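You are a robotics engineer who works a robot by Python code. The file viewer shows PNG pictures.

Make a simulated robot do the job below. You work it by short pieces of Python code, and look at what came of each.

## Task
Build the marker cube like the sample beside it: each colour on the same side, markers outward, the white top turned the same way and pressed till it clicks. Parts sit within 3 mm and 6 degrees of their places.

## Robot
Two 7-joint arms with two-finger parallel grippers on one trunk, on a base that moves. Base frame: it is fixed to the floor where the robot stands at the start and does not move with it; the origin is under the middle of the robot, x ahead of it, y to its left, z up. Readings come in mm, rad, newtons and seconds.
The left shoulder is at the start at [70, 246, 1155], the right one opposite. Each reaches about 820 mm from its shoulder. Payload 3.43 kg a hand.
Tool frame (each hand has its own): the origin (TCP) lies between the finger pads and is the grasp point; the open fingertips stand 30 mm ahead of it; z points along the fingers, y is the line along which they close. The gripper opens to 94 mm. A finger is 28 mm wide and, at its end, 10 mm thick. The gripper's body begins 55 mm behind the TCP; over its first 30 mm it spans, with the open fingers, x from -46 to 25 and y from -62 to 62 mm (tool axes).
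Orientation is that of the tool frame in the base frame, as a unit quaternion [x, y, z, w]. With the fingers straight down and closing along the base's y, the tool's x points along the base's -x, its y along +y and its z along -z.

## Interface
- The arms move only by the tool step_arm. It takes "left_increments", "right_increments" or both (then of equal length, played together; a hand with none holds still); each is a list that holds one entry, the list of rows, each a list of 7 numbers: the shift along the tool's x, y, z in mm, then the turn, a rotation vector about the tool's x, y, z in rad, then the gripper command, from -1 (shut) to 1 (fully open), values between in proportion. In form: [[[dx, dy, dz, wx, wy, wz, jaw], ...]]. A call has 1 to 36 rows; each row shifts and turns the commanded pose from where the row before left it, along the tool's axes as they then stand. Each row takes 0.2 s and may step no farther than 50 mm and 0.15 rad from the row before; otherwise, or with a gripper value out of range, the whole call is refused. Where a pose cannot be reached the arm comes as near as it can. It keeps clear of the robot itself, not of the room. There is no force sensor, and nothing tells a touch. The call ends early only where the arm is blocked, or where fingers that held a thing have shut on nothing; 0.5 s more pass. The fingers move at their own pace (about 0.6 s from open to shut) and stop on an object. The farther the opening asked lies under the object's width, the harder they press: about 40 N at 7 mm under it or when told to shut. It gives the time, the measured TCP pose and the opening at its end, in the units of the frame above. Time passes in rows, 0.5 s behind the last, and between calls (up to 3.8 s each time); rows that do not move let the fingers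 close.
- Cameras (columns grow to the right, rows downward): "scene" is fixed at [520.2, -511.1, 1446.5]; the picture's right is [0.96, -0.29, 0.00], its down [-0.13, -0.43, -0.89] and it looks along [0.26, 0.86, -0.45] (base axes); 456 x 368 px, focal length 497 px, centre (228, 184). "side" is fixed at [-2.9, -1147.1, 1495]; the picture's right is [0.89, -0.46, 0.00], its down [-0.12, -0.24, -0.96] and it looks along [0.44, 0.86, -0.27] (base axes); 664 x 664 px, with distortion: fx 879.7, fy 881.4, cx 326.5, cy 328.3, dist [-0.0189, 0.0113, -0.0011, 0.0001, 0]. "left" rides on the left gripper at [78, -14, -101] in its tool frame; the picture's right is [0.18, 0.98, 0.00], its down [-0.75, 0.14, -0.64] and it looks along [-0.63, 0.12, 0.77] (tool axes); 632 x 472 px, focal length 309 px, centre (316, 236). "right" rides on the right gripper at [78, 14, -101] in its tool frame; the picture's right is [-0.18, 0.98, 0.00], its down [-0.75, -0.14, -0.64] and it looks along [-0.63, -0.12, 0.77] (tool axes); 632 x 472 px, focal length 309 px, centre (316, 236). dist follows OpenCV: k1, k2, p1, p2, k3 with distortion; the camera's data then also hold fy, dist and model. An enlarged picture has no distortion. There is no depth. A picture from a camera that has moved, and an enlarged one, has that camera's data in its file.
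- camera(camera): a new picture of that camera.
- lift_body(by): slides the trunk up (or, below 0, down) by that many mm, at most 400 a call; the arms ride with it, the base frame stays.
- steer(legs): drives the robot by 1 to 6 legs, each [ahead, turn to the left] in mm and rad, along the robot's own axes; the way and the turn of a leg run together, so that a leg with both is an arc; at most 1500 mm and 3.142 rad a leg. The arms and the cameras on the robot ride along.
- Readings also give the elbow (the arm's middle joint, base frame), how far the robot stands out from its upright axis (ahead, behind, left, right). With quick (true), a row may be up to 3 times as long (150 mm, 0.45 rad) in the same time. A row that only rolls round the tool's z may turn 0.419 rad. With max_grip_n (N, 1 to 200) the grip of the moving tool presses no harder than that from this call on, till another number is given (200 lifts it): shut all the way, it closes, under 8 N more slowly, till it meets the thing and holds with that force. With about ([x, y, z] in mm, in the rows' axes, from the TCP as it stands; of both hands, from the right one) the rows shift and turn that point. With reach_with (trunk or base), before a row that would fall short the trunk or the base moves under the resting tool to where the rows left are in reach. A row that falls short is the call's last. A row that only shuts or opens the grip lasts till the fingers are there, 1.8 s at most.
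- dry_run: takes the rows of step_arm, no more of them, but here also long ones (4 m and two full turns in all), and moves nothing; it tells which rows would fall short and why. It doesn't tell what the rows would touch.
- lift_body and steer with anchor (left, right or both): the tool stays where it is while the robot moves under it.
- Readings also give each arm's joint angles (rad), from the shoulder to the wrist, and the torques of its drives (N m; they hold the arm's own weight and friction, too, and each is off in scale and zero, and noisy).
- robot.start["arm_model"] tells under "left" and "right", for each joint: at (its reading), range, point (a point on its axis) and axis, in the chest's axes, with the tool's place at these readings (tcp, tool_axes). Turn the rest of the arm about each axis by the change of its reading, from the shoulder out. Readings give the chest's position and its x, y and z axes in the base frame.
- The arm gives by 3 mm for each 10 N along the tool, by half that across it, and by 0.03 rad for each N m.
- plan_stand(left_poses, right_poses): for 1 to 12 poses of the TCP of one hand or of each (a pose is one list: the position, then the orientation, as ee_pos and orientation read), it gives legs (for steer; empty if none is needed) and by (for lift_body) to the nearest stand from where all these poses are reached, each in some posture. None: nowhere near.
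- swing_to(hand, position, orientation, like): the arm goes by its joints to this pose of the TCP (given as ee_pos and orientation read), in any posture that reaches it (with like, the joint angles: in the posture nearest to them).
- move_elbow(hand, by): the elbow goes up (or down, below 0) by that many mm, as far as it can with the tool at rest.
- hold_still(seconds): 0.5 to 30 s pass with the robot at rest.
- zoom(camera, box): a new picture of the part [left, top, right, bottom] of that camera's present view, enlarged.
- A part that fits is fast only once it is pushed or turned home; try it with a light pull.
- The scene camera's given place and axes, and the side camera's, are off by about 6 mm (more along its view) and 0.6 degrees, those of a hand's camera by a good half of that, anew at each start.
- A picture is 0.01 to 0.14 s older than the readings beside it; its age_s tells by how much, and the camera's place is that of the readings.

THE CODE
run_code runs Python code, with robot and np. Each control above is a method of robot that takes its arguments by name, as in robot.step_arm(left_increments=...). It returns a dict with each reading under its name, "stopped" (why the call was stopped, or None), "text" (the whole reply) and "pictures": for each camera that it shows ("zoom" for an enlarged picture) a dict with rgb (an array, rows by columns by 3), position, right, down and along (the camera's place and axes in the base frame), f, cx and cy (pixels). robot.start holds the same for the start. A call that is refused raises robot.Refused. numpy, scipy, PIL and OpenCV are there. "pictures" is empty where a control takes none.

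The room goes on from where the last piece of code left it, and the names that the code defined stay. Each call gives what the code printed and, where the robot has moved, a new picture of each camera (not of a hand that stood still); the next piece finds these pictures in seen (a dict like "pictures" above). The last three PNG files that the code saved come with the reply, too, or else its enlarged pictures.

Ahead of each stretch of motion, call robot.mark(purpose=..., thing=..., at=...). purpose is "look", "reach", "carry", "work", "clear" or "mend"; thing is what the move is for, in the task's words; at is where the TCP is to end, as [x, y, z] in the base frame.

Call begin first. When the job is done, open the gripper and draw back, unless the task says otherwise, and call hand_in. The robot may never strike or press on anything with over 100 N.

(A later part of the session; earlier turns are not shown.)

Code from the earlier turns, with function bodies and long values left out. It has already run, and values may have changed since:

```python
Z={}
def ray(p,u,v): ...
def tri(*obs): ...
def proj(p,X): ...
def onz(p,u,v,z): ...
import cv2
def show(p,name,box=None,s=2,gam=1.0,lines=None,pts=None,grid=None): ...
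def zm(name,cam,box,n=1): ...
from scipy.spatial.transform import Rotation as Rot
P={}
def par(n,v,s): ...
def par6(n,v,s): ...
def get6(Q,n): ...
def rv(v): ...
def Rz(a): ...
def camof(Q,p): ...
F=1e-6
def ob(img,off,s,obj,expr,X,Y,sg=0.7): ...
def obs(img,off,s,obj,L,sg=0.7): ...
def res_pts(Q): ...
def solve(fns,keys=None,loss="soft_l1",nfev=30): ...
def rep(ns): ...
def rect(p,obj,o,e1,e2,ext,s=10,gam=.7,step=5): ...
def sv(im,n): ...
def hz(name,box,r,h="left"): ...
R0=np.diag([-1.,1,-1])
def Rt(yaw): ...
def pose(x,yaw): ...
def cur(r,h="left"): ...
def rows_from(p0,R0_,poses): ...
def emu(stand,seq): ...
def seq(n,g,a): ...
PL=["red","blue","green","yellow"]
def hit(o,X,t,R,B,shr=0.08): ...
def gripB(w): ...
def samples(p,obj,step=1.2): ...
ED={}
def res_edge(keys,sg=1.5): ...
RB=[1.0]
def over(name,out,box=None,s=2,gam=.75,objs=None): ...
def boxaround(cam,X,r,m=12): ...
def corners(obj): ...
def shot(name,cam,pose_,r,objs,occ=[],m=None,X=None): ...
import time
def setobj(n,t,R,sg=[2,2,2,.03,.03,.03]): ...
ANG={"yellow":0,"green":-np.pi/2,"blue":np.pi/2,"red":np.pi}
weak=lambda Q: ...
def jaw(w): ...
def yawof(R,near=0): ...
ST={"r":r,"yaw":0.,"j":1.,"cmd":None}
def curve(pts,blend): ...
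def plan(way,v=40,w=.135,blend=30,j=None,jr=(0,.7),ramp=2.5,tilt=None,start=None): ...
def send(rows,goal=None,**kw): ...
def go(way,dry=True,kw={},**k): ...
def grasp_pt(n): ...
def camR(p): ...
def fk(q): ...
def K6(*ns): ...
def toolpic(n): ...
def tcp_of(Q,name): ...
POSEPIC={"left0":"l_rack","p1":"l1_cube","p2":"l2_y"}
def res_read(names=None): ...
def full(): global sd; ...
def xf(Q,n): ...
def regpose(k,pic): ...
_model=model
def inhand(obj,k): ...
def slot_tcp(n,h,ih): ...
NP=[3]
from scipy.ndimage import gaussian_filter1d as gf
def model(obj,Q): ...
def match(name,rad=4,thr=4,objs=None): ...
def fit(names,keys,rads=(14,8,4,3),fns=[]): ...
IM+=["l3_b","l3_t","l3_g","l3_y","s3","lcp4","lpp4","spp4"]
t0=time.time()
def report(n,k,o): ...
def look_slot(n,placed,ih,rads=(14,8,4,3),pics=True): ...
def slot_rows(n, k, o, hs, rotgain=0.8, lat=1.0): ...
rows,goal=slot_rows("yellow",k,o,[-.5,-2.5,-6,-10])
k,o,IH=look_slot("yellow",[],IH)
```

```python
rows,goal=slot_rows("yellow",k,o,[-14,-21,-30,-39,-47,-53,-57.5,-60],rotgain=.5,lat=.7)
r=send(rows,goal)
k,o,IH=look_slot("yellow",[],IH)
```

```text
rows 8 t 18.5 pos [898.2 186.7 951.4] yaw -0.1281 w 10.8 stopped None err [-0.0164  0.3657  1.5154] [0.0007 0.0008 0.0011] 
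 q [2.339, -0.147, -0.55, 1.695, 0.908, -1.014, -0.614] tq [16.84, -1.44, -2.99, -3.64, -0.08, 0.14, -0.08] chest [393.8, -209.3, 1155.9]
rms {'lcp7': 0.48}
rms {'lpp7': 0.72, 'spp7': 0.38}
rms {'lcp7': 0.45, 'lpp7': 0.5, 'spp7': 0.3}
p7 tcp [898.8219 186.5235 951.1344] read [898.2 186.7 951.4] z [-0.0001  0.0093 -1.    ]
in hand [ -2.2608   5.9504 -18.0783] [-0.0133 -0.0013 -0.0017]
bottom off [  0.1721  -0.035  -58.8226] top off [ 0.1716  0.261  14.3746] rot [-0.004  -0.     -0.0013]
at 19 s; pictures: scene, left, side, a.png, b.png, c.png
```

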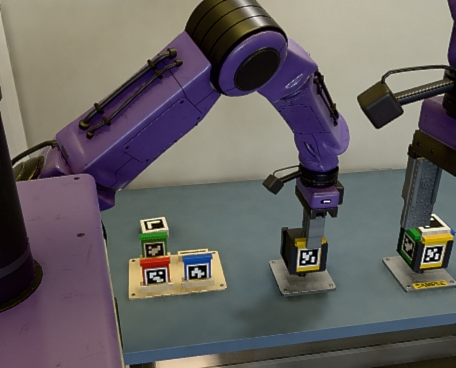

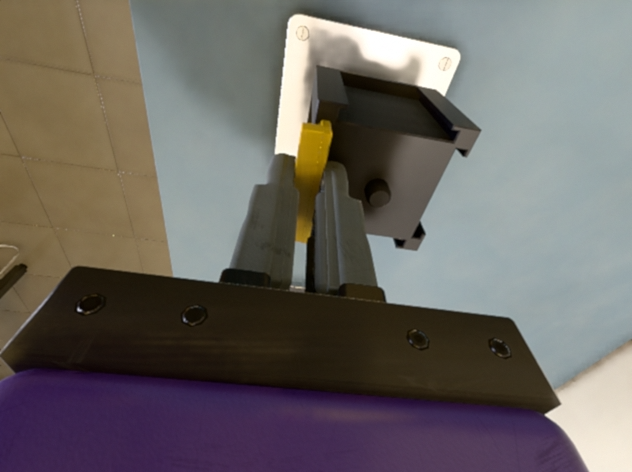

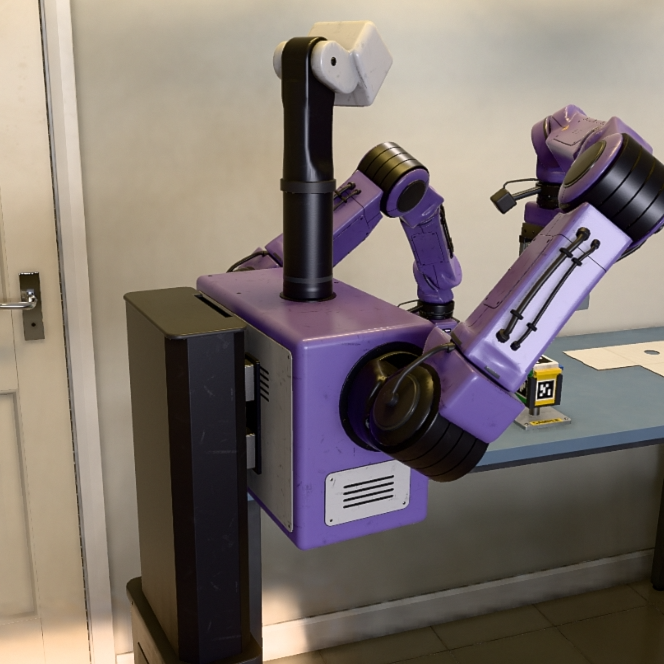

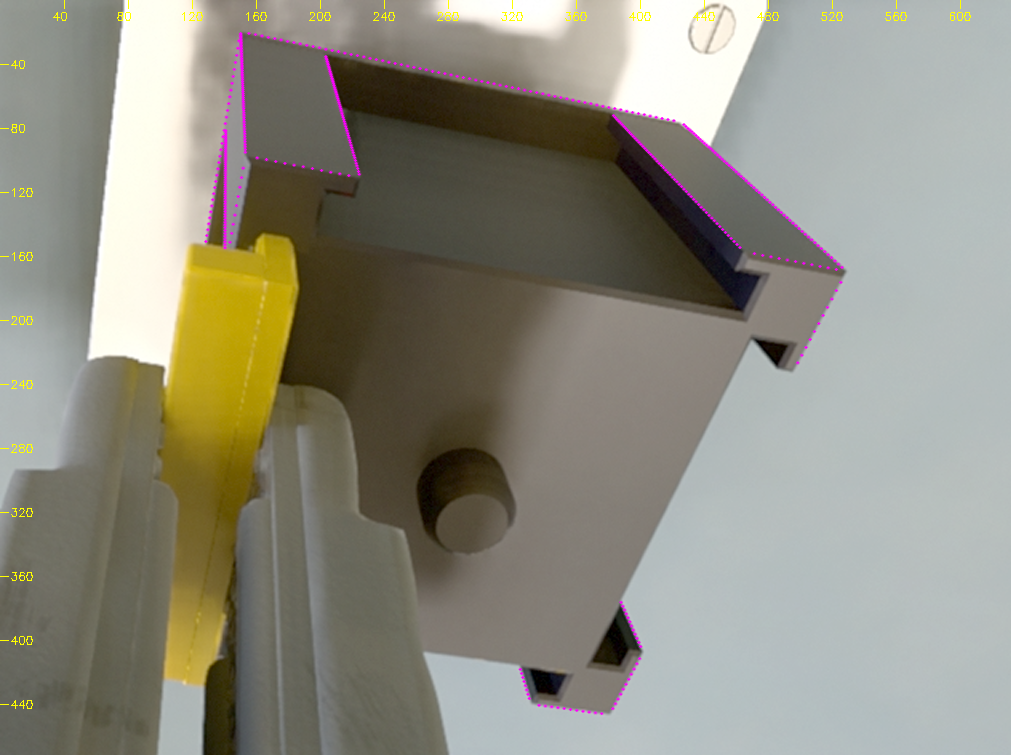

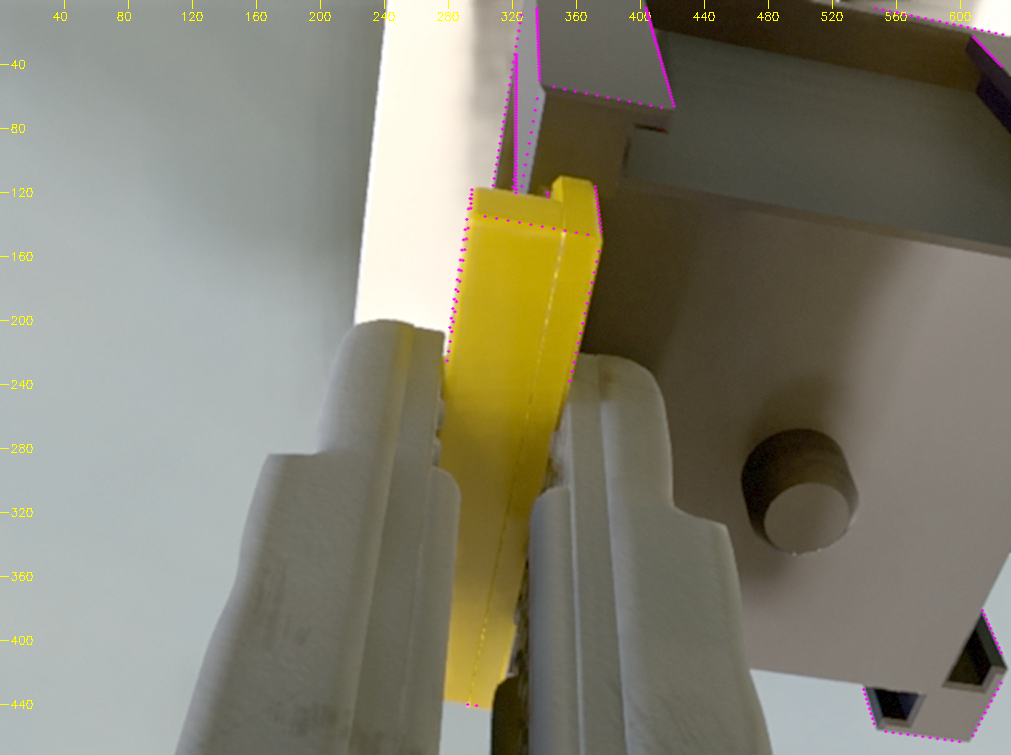

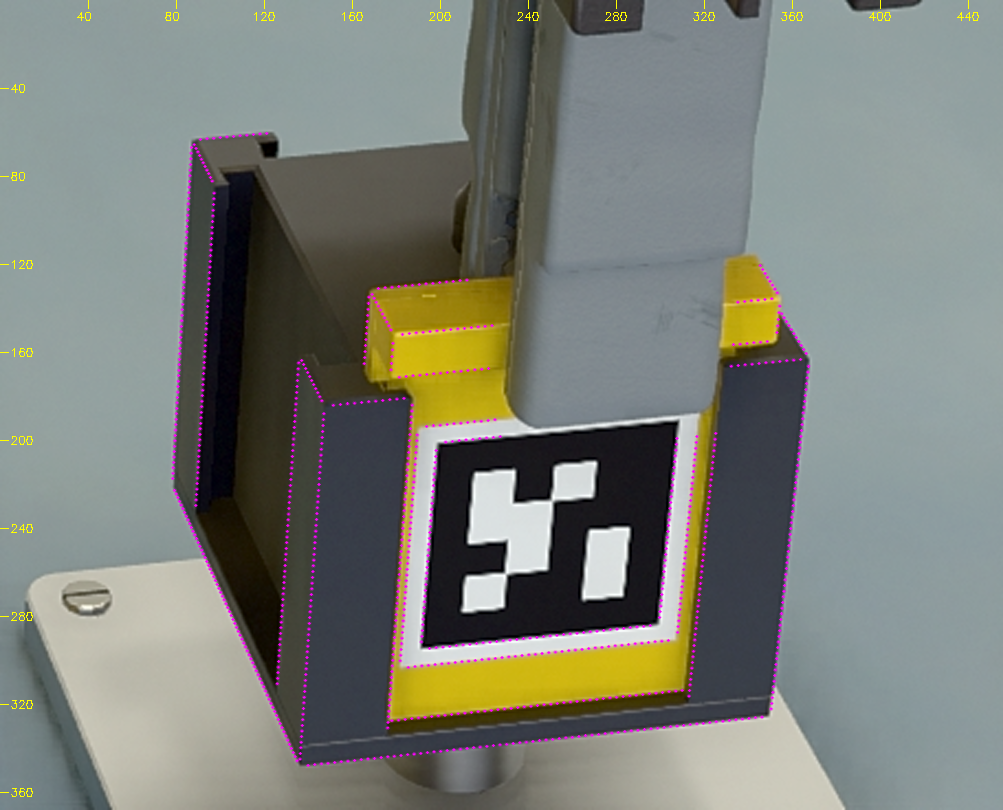

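```python
placed=[]
def release_to(n,k,o,nxt,name,g,y,h=35,w=30,zc=992):
    setobj(n+"_c",*xf(P,o),[1,1,1,.005,.005,.005]);placed.append(n+"_c")
    st=xf(P,"@"+k);y0=yawof(st[1],ST["yaw"])
    robot.mark(purpose="clear",thing=n+" marker plate",at=st[0].tolist())
    send([[0]*6+[jaw(27)]])
    robot.mark(purpose="reach",thing=name,at=g.tolist())
    return go([[*st[0][:2],zc,y0],[*g[:2],zc-5,y],[*(g+[0,0,h]),y]],blend=[22,30],v=36,ramp=3,j=jaw(w),jr=(.3,.7),start=st)
def look_rack(objs,occ):
    NP[0]+=1;k="p%d"%NP[0];r=ST["r"];ns=[]
    for n in objs:
        nm="l"+k+n;shot(nm,"left",k,r,[n],occ)
        if len(samples(Z[nm],n)[0])>30: ns.append(nm)
    regpose(k,ns[0]);fit(ns,K6(k),(20,14,8,4,3),fns=[res_read([k])])
    tp,tR=xf(P,"@"+k);print(k,"tcp",tp,yawof(tR,ST["yaw"]),tR[:,2],"read",cur(r)[0]);over(ns[0],"a",s=1.5);over(ns[-1],"b",s=1.2);return k
g,y=grasp_pt("green");y=P["cube.c"];print(g)
r=release_to("yellow",k,o,"green","green marker plate",g,y,w=27)
k=look_rack(["green","red","blue","top"],["green","red","blue"])
```

```text
[625.0666 349.9531 915.4052]
rows 1 t 19.1 pos [897.9 185.4 950.4] yaw -0.1281 w 27.1 stopped None 
 q [2.337, -0.147, -0.548, 1.696, 0.909, -1.009, -0.618] tq [18.04, -2.41, -2.57, -4.29, 0.02, 0.05, -0.05] chest [393.7, -209.3, 1154.8]
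rows 14 t 22.5 pos [624.9 347.  948.7] yaw -0.1281 w 27.1 stopped None err [-0.1666 -2.9531 -1.7052] [0.0023 0.0039 0.0021] 
 q [2.686, 0.246, -1.084, 2.155, 0.691, -0.721, -1.442] tq [7.63, -8.08, -1.73, -3.83, 0.01, 0.09, -0.06] chest [392.4, -208.2, 1155.1]
rms {'lp8green': 0.71, 'lp8red': 0.95, 'lp8blue': 0.52, 'lp8top': 0.86}
p8 tcp [625.1534 347.7082 949.2177] -0.13165779320926985 [-0.0058 -0.0003 -1.    ] read [624.9 347.  948.7]
at 22 s; pictures: scene, left, side, a.png, b.png
```

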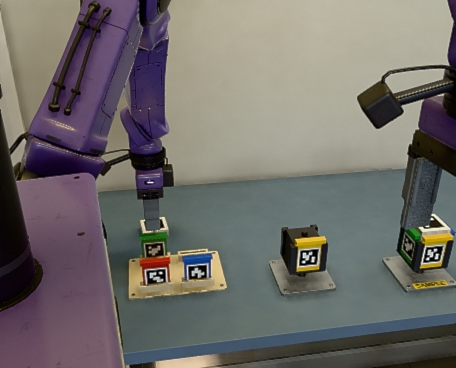

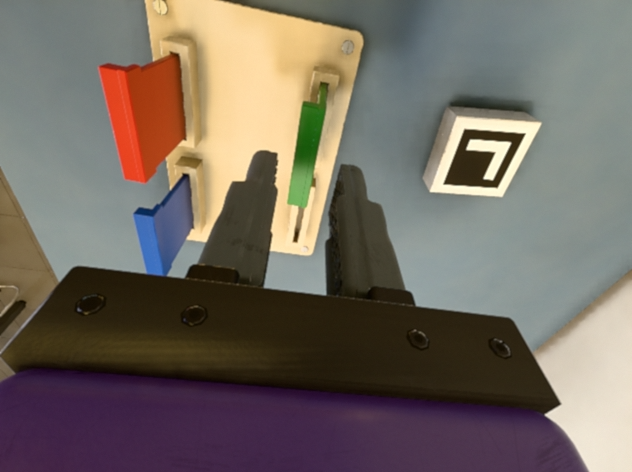

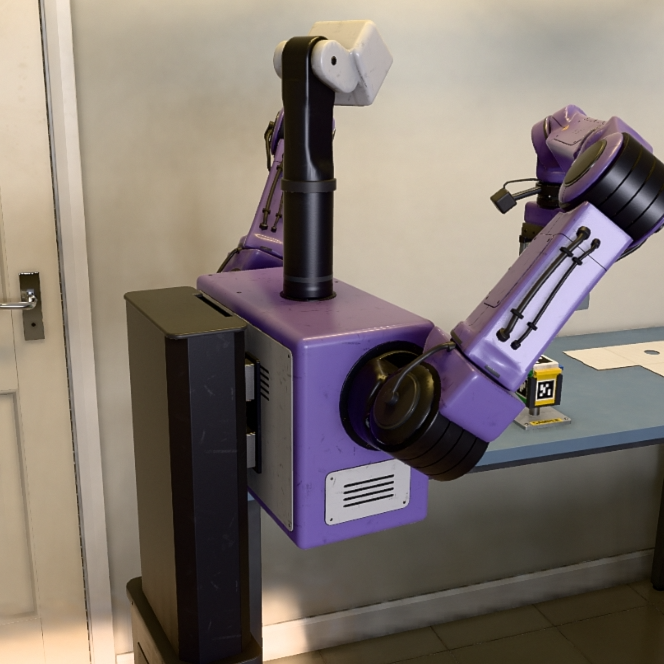

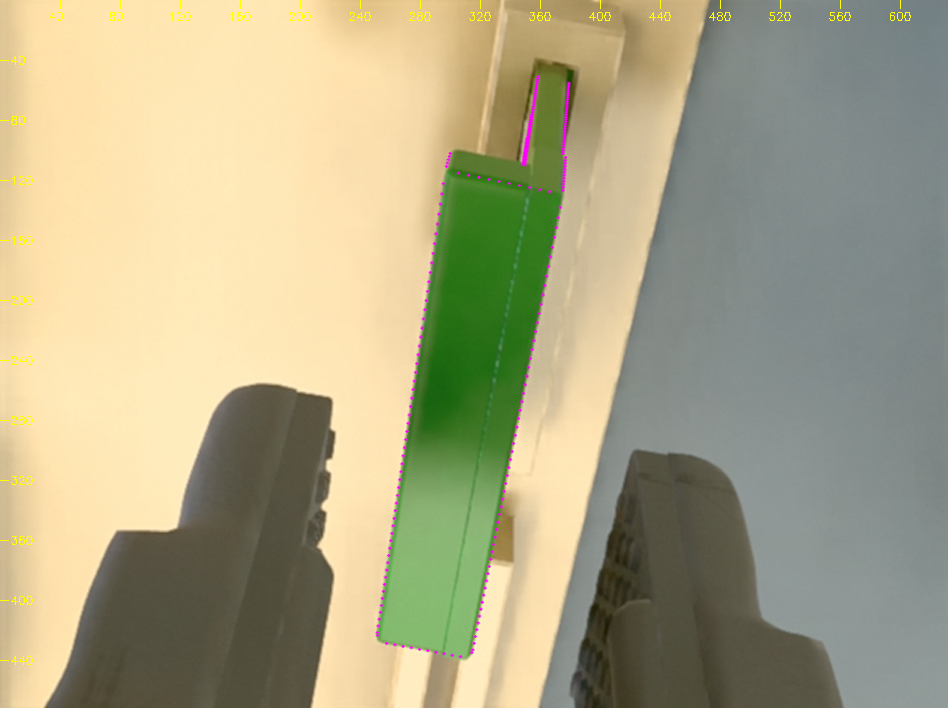

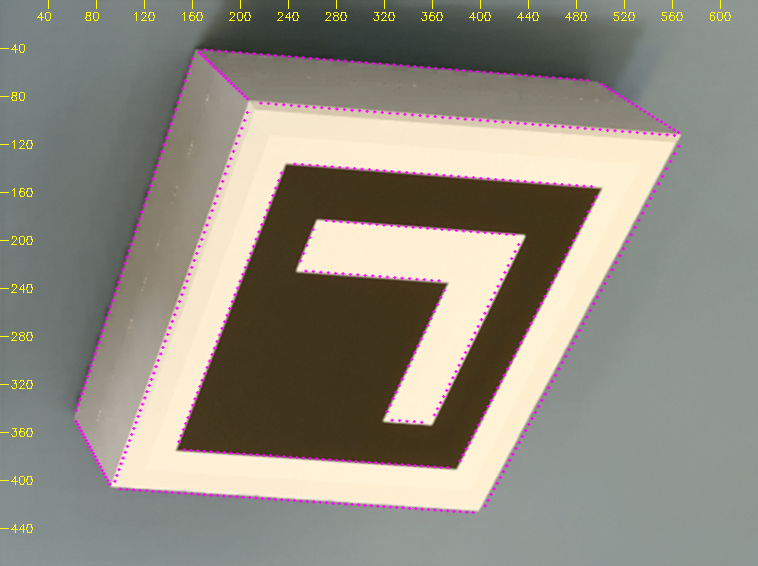

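```python
# running estimate of the commanded pose (rows add up; each stop scatters round it by under a millimetre)
KF={"p":xf(P,"@"+k)[0],"R":xf(P,"@"+k)[1],"C":np.diag([.8**2]*3+[.004**2]*2+[.002**2])}
def skew(v): return np.array([[0,-v[2],v[1]],[v[2],0,-v[0]],[-v[1],v[0],0]])
_send=send
def send(rows,goal=None,**kw):
    r=_send(rows,goal,**kw);p0=KF["p"].copy()
    for x in rows: KF["p"]=KF["p"]+KF["R"]@x[:3];KF["R"]=KF["R"]@rv(x[3:6])
    d=KF["p"]-p0;A=np.eye(6);A[:3,3:]=-skew(d);L=np.linalg.norm(d)
    KF["C"]=A@KF["C"]@A.T+np.diag([(.1+L*.003)**2]*3+[(.0003+L*5e-6)**2]*3);return r
def kf_up(k):
    tp,tR=xf(P,"@"+k);e=np.r_[tp-KF["p"],Rot.from_matrix(tR@KF["R"].T).as_rotvec()]
    Kg=KF["C"]@np.linalg.inv(KF["C"]+np.diag([.6**2]*3+[.004**2]*2+[.002**2]));d=Kg@e
    KF["p"]=KF["p"]+d[:3];KF["R"]=rv(d[3:])@KF["R"];KF["C"]=(np.eye(6)-Kg)@KF["C"];print("innov",e,"left",e-d)
def kst(): return KF["p"].copy(),KF["R"].copy()
def grip_plate(n,g,y,others):
    rows,goal,ST["yaw"]=plan([[*(g+[0,0,18]),y],[*g,y]],v=14,blend=10,start=kst(),ramp=2)
    rows+=[[0]*6+[ST["j"]],[0]*6+[-1]]
    r=send(rows,goal,max_grip_n=30)
    k=look_rack(others+["top"],others);kf_up(k);o=n+"_"+k
    t,R=xf(P,n);tp,tR=xf(P,"@"+k);A=tR@R0.T;ih=A.T@(t-tp);ih[1]=5.9
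    setobj(o,tp+A@ih,A@rv([-.008,0,0]),[1,1,.3,.01,.005,.005]);setobj("hold"+n,t+Rz(y)@[0,3,0],Rz(y),[F]*6)
    shot("lg"+k,"left",k,r,[o],others+["hold"+n]);shot("sg"+k,"scene",k,r,[o],others+["hold"+n])
    fit(["lg"+k,"sg"+k],K6(o),(8,4,3));over("lg"+k,"a",s=1.5);over("sg"+k,"c");return k,inhand(o,k)
k,IH=grip_plate("green",g,y,["red","blue"])
```

```text
rows 7 t 24.5 pos [624.4 351.2 916. ] yaw -0.1281 w 11.1 stopped None err [-0.6666  1.2469  0.5948] [-0.0004 -0.006   0.0021] 
 q [2.658, 0.354, -1.045, 2.133, 0.681, -0.611, -1.497] tq [7.65, -9.52, -1.18, -3.56, -0.04, -0.08, 0.0] chest [392.5, -208.1, 1155.1]
rms {'lp9red': 0.82, 'lp9blue': 0.53, 'lp9top': 0.95}
p9 tcp [624.7007 350.66   914.5967] -0.12950306372277792 [ 0.0028 -0.002  -1.    ] read [624.4 351.2 916. ]
innov [-0.3659  0.7069 -0.8086 -0.002  -0.0028  0.0007] left [-0.1412  0.2542 -0.279  -0.0012 -0.0015  0.0003]
rms {'lgp9': 0.63, 'sgp9': 0.46}
in hand [  0.3757   5.9115 -17.4677] [-0.0138  0.0027 -0.0041]
at 25 s; pictures: scene, left, side, b.png, a.png, c.png
```

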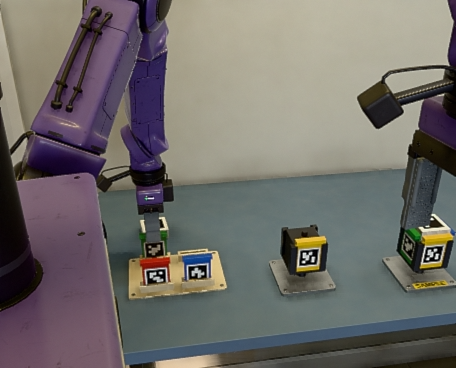

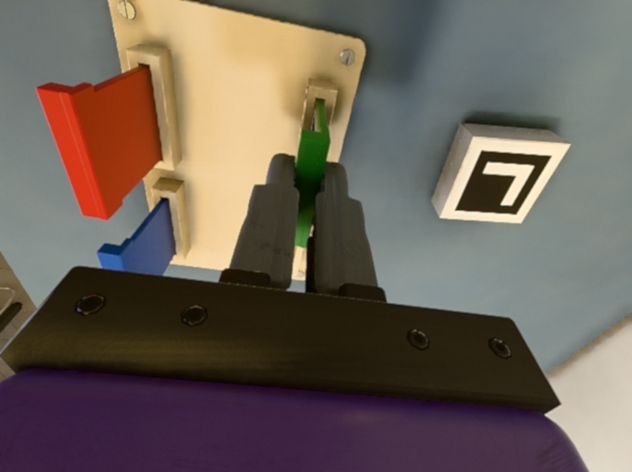

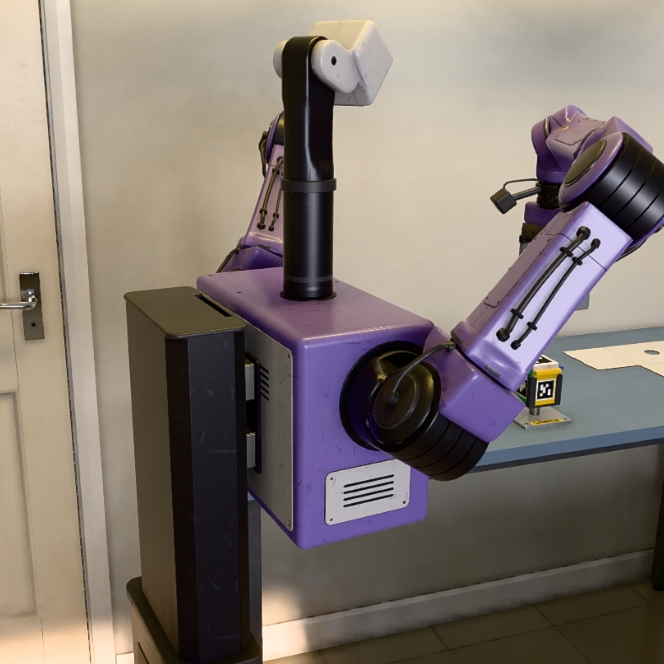

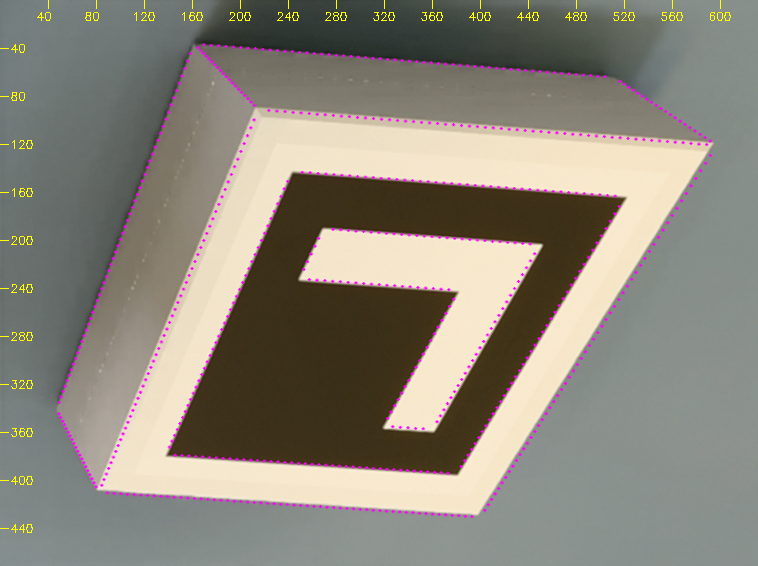

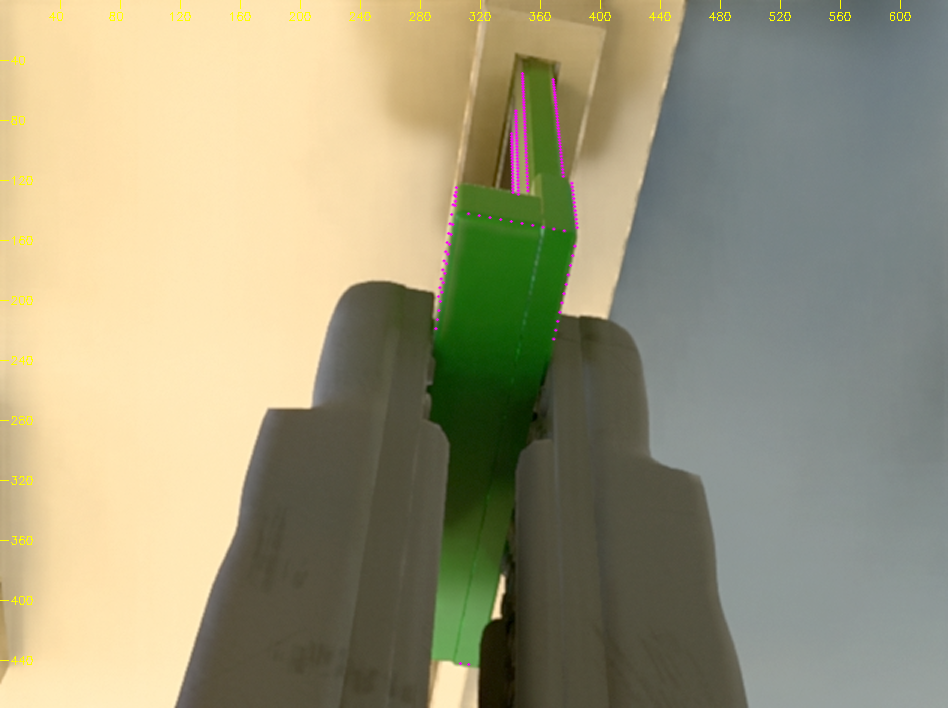

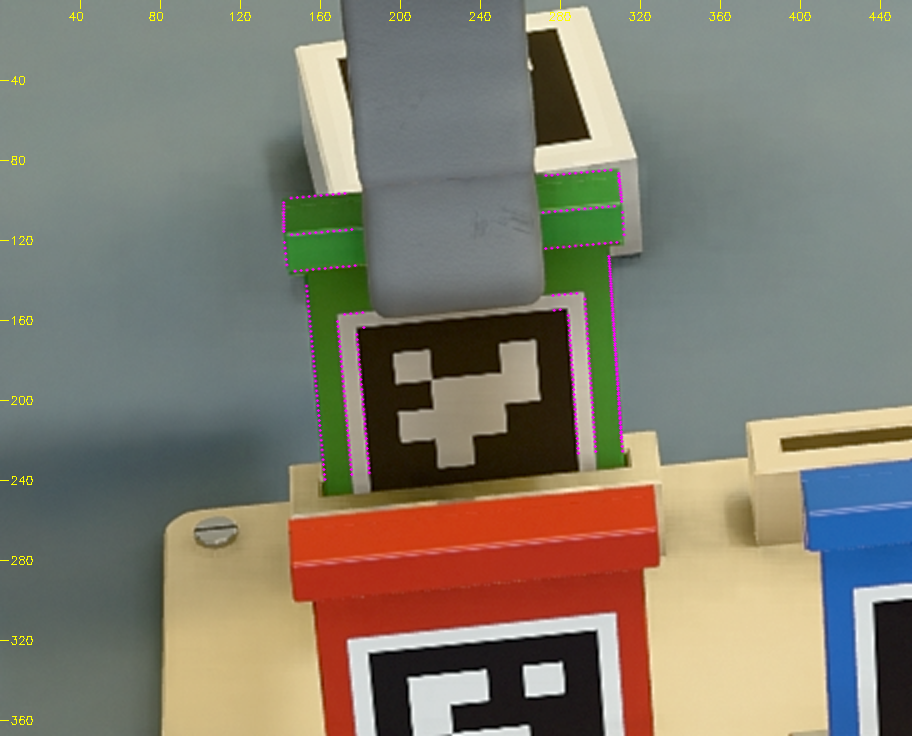

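```python
def tcp_for(n,h,ih,rg=.7):
    C_,Rc=xf(P,"cube");S=Rc@Rz(ANG[n]);A=S@rv(-rg*Rot.from_matrix(ih[1]).as_rotvec())
    return C_+S@[0,-29.35,h]-A@(ih[0]+ih[1]@[0,0,-P["ph"]]),A@R0
def carry(n,ih,h=7,v=32,zc=1046,w=.135):
    q,Rq=tcp_for(n,h,ih);yq=P["cube.c"]+ANG[n];st=kst()
    robot.mark(purpose="carry",thing=n+" marker plate",at=tcp_for(n,-58.9,ih)[0].tolist())
    return go([[*st[0][:2],zc,yawof(st[1],ST["yaw"])],[*q[:2],zc,yq],[*q,yq]],blend=[70,20],v=v,w=w,ramp=4,start=st,tilt=Rot.from_matrix(Rq@Rt(yq).T).as_rotvec())
IH=(IH[0],rv([-.01,.002,-.002]))
r=carry("green",IH)
k,o,IH=look_slot("green",placed,IH);kf_up(k)
```

```text
rows 20 t 29.0 pos [ 865.1  228.2 1018.4] yaw -1.6940 w 11.0 stopped None err [-1.0322  1.5411  2.0371] [ 0.0015 -0.0045  0.0056] 
 q [2.59, 0.017, -0.543, 1.754, 0.627, -1.068, -2.096] tq [15.97, -3.81, -1.46, -5.31, -0.05, 0.05, -0.02] chest [394.6, -208.2, 1154.5]
rms {'lcp10': 0.52}
rms {'lpp10': 0.99, 'spp10': 0.66}
rms {'lcp10': 0.53, 'lpp10': 0.55, 'spp10': 0.28}
p10 tcp [ 865.6707  229.1616 1016.9496] read [ 865.1  228.2 1018.4] z [ 0.0088 -0.0021 -1.    ]
in hand [  0.3396   5.8694 -16.5036] [-0.013   0.0026 -0.0035]
bottom off [-2.5633 -0.8691  8.5628] top off [-2.4495 -0.577  81.7599] rot [-0.004   0.0016  0.0025]
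innov [-0.4614  2.5027  0.5867  0.0001 -0.0021  0.0046] left [-0.1302  0.4868  0.0586  0.0007 -0.0009  0.0018]
at 29 s; pictures: scene, left, side, a.png, b.png, c.png
```

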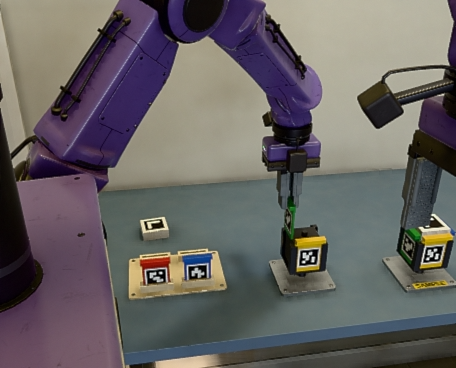

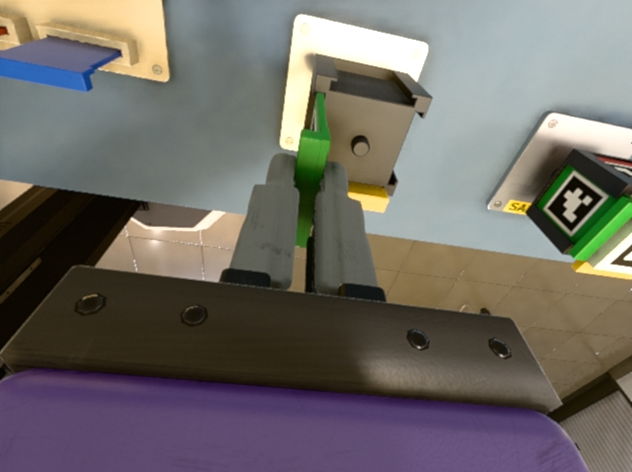

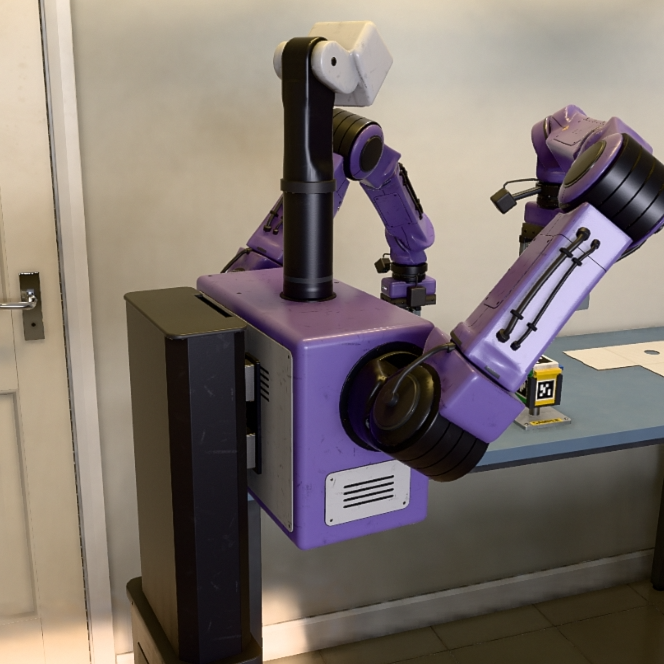

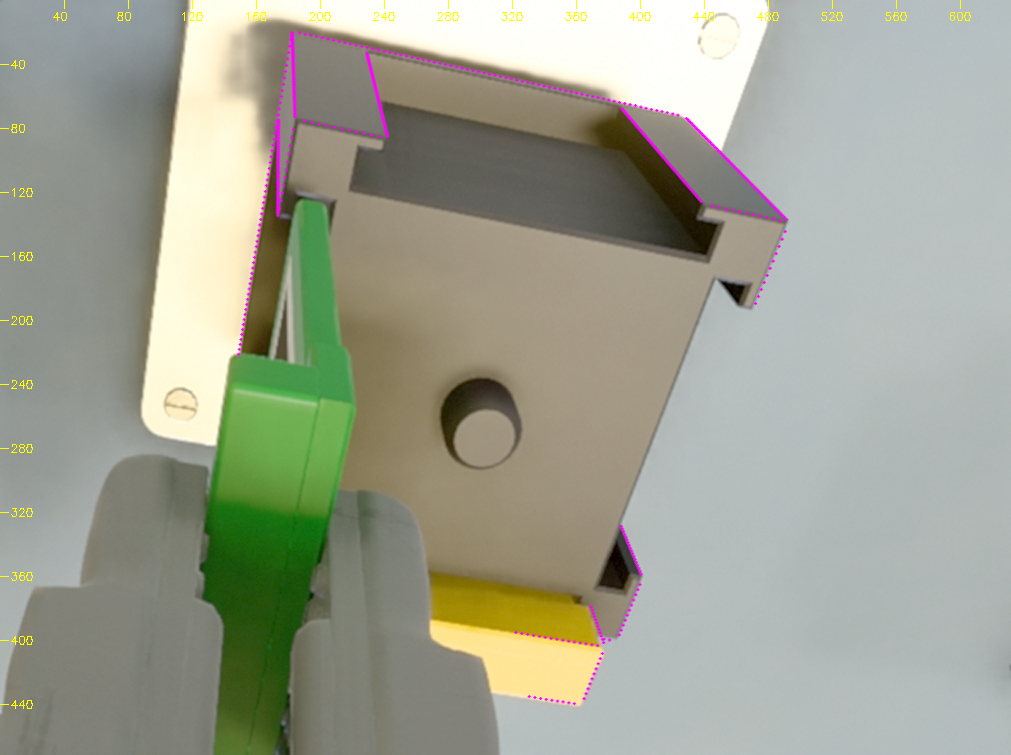

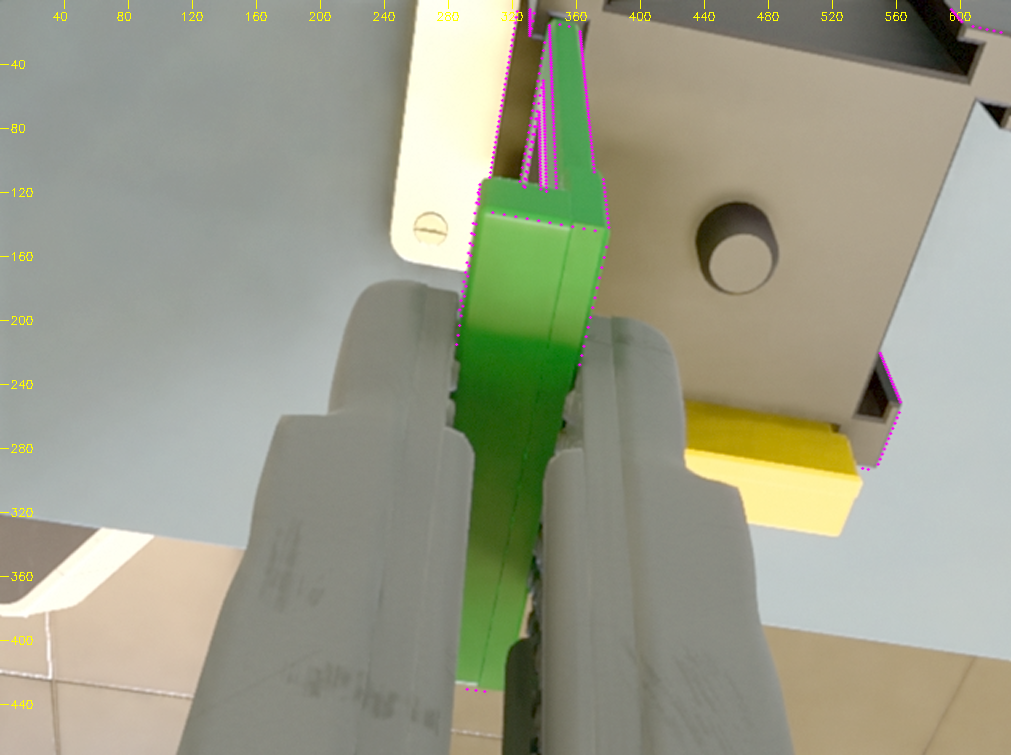

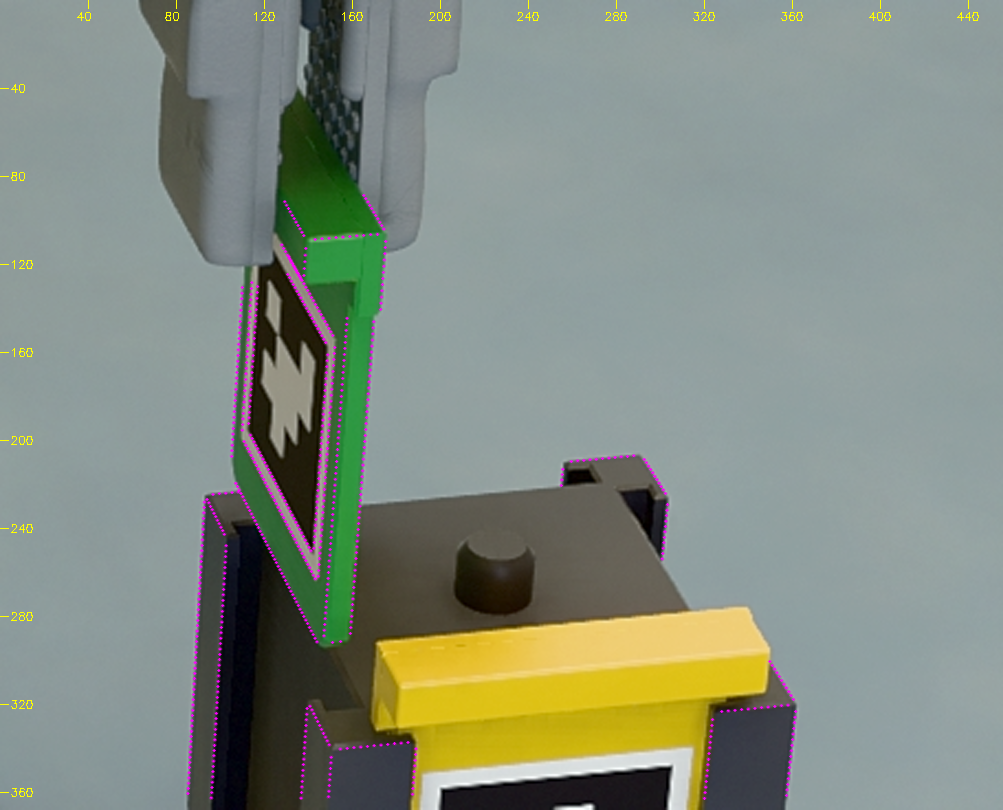

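```python
def slot_rows(n,ih,hs,nc=2,gain=1.):
    p0,Rk=kst();out=[]
    for i,h in enumerate(hs):
        f=min(1,(i+1)/nc)*gain;q,Rq=tcp_for(n,h,ih,.85)
        out.append((p0+(q-p0)*[f,f,1],rv(f*Rot.from_matrix(Rq@Rk.T).as_rotvec())@Rk,ST["j"]))
    return rows_from(p0,Rk,out),out[-1]
r=send(*slot_rows("green",IH,[6,3.5,1.5,-1,-4]))
k,o,IH=look_slot("green",placed,IH);kf_up(k)
```

```text
rows 5 t 30.3 pos [ 865.8  225.  1004.3] yaw -1.6940 w 11.0 stopped None err [-0.2355 -1.6531 -0.0747] [0.0015 0.0009 0.004 ] 
 q [2.567, 0.023, -0.529, 1.765, 0.621, -1.03, -2.107] tq [16.43, -3.7, -1.82, -4.84, 0.01, 0.2, -0.08] chest [394.8, -208.0, 1154.5]
rms {'lcp11': 0.56}
rms {'lpp11': 0.97, 'spp11': 0.78}
rms {'lcp11': 0.57, 'lpp11': 0.52, 'spp11': 0.3}
p11 tcp [ 866.357   226.1091 1003.3402] read [ 865.8  225.  1004.3] z [ 0.0076 -0.0017 -1.    ]
in hand [  0.5149   5.9392 -16.9504] [-0.0137  0.0034 -0.0032]
bottom off [ 0.4665  0.1207 -5.4996] top off [ 0.6592  0.5533 67.6966] rot [-0.0059  0.0026  0.0029]
innov [ 0.3215 -0.544  -1.0345  0.0018  0.0031  0.0031] left [ 0.1672 -0.3087 -0.5335  0.0012  0.0021  0.002 ]
at 30 s; pictures: scene, left, side, a.png, b.png, c.png
```

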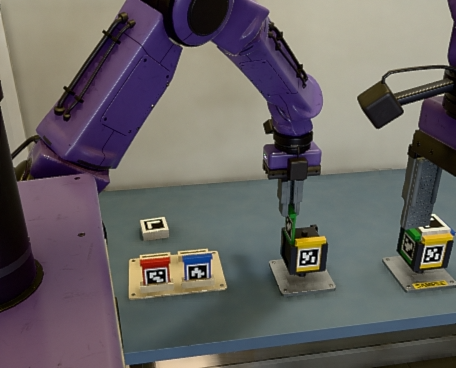

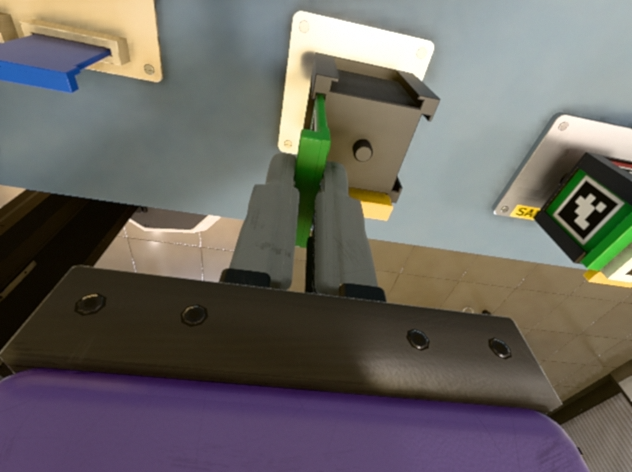

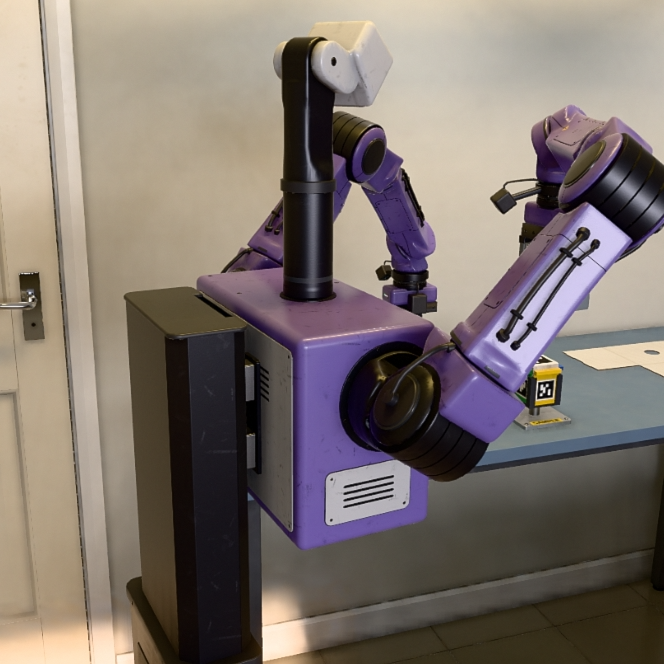

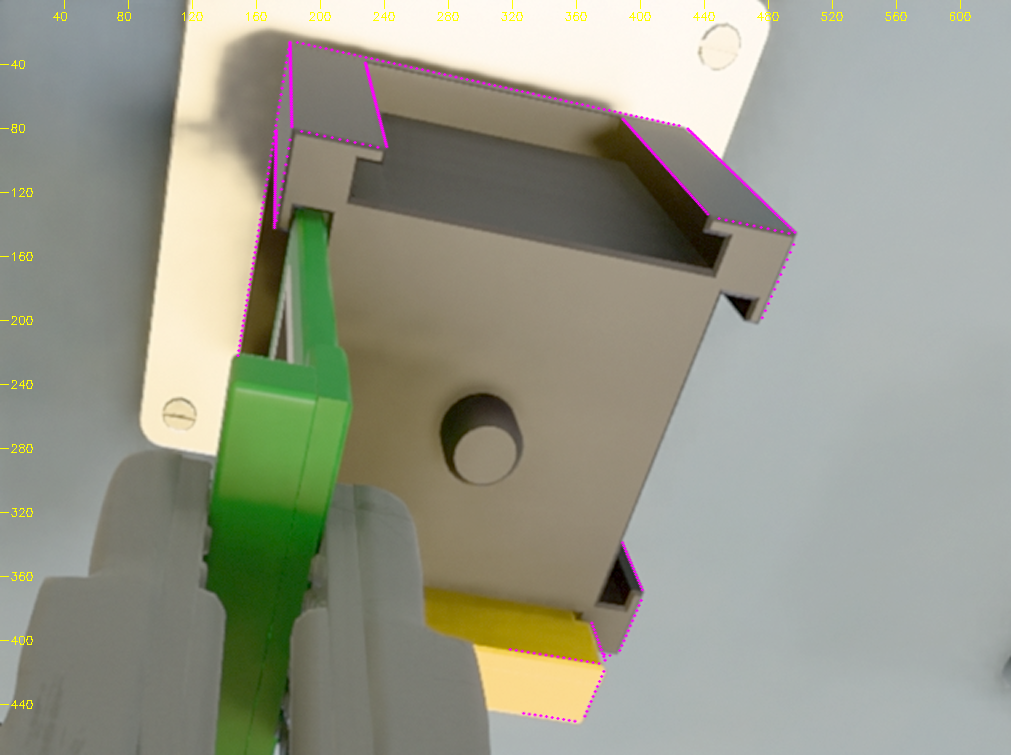

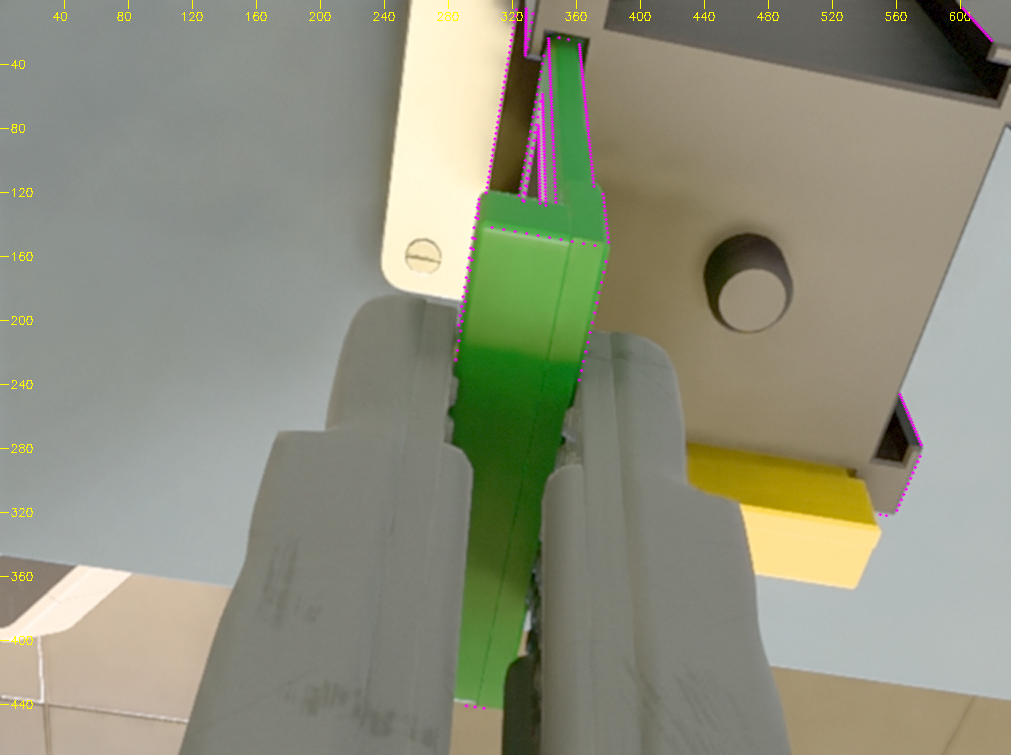

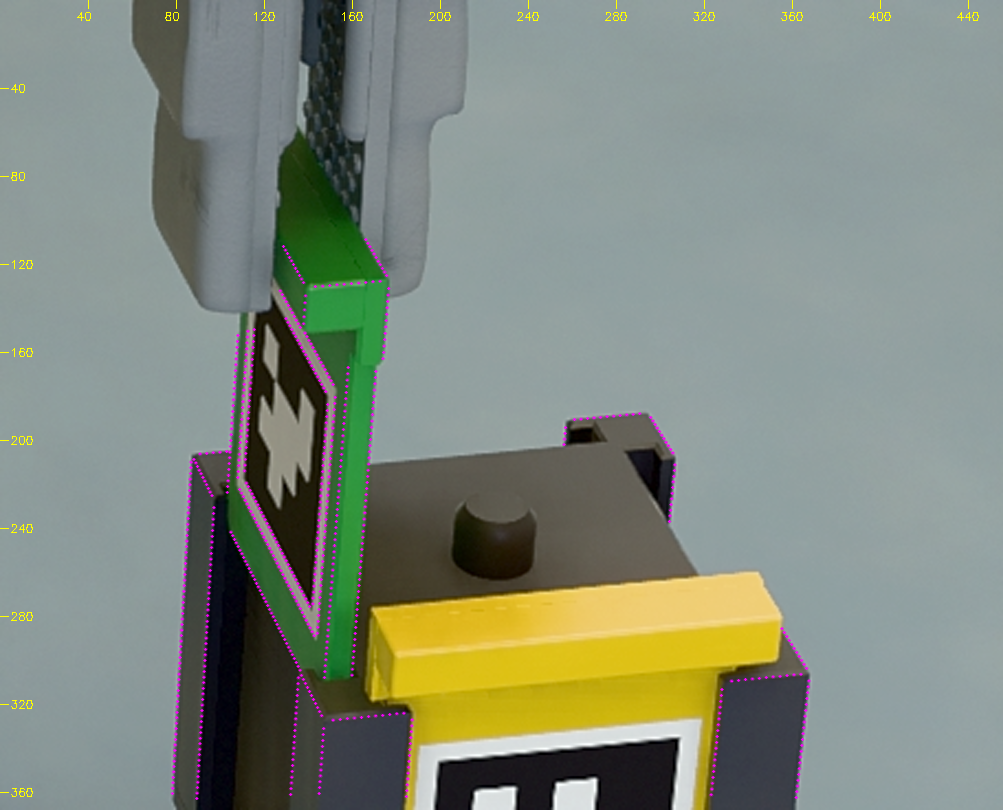

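```python
HS=[-9,-16,-25,-34,-42,-49,-54.5,-58,-59.8]
r=send(*slot_rows("green",IH,HS,3))
k,o,IH=look_slot("green",placed,IH,pics=False);over("sp"+k,"c",s=2.2,objs=[o,"cube"]);
```

```text
rows 9 t 32.7 pos [866.4 225.8 950.9] yaw -1.7024 w 11.0 stopped None err [ 0.4177 -1.0424  1.8835] [ 0.0007 -0.0028 -0.0041] 
 q [2.463, 0.068, -0.497, 1.772, 0.621, -0.881, -2.192] tq [17.05, -4.4, -1.07, -5.08, 0.23, 0.31, -0.03] chest [394.1, -208.1, 1154.9]
rms {'lcp12': 0.52}
rms {'lpp12': 0.65, 'spp12': 0.84}
rms {'lcp12': 0.56, 'lpp12': 0.52, 'spp12': 0.34}
p12 tcp [866.0612 226.1979 950.0217] read [866.4 225.8 950.9] z [ 0.0137 -0.0031 -0.9999]
in hand [  0.5015   5.8265 -16.8014] [-0.0155  0.0017 -0.0055]
bottom off [  0.6045   0.1233 -58.6341] top off [ 0.6412  0.2349 14.5636] rot [-0.0015  0.0005 -0.0055]
at 33 s; pictures: scene, left, side, c.png
```

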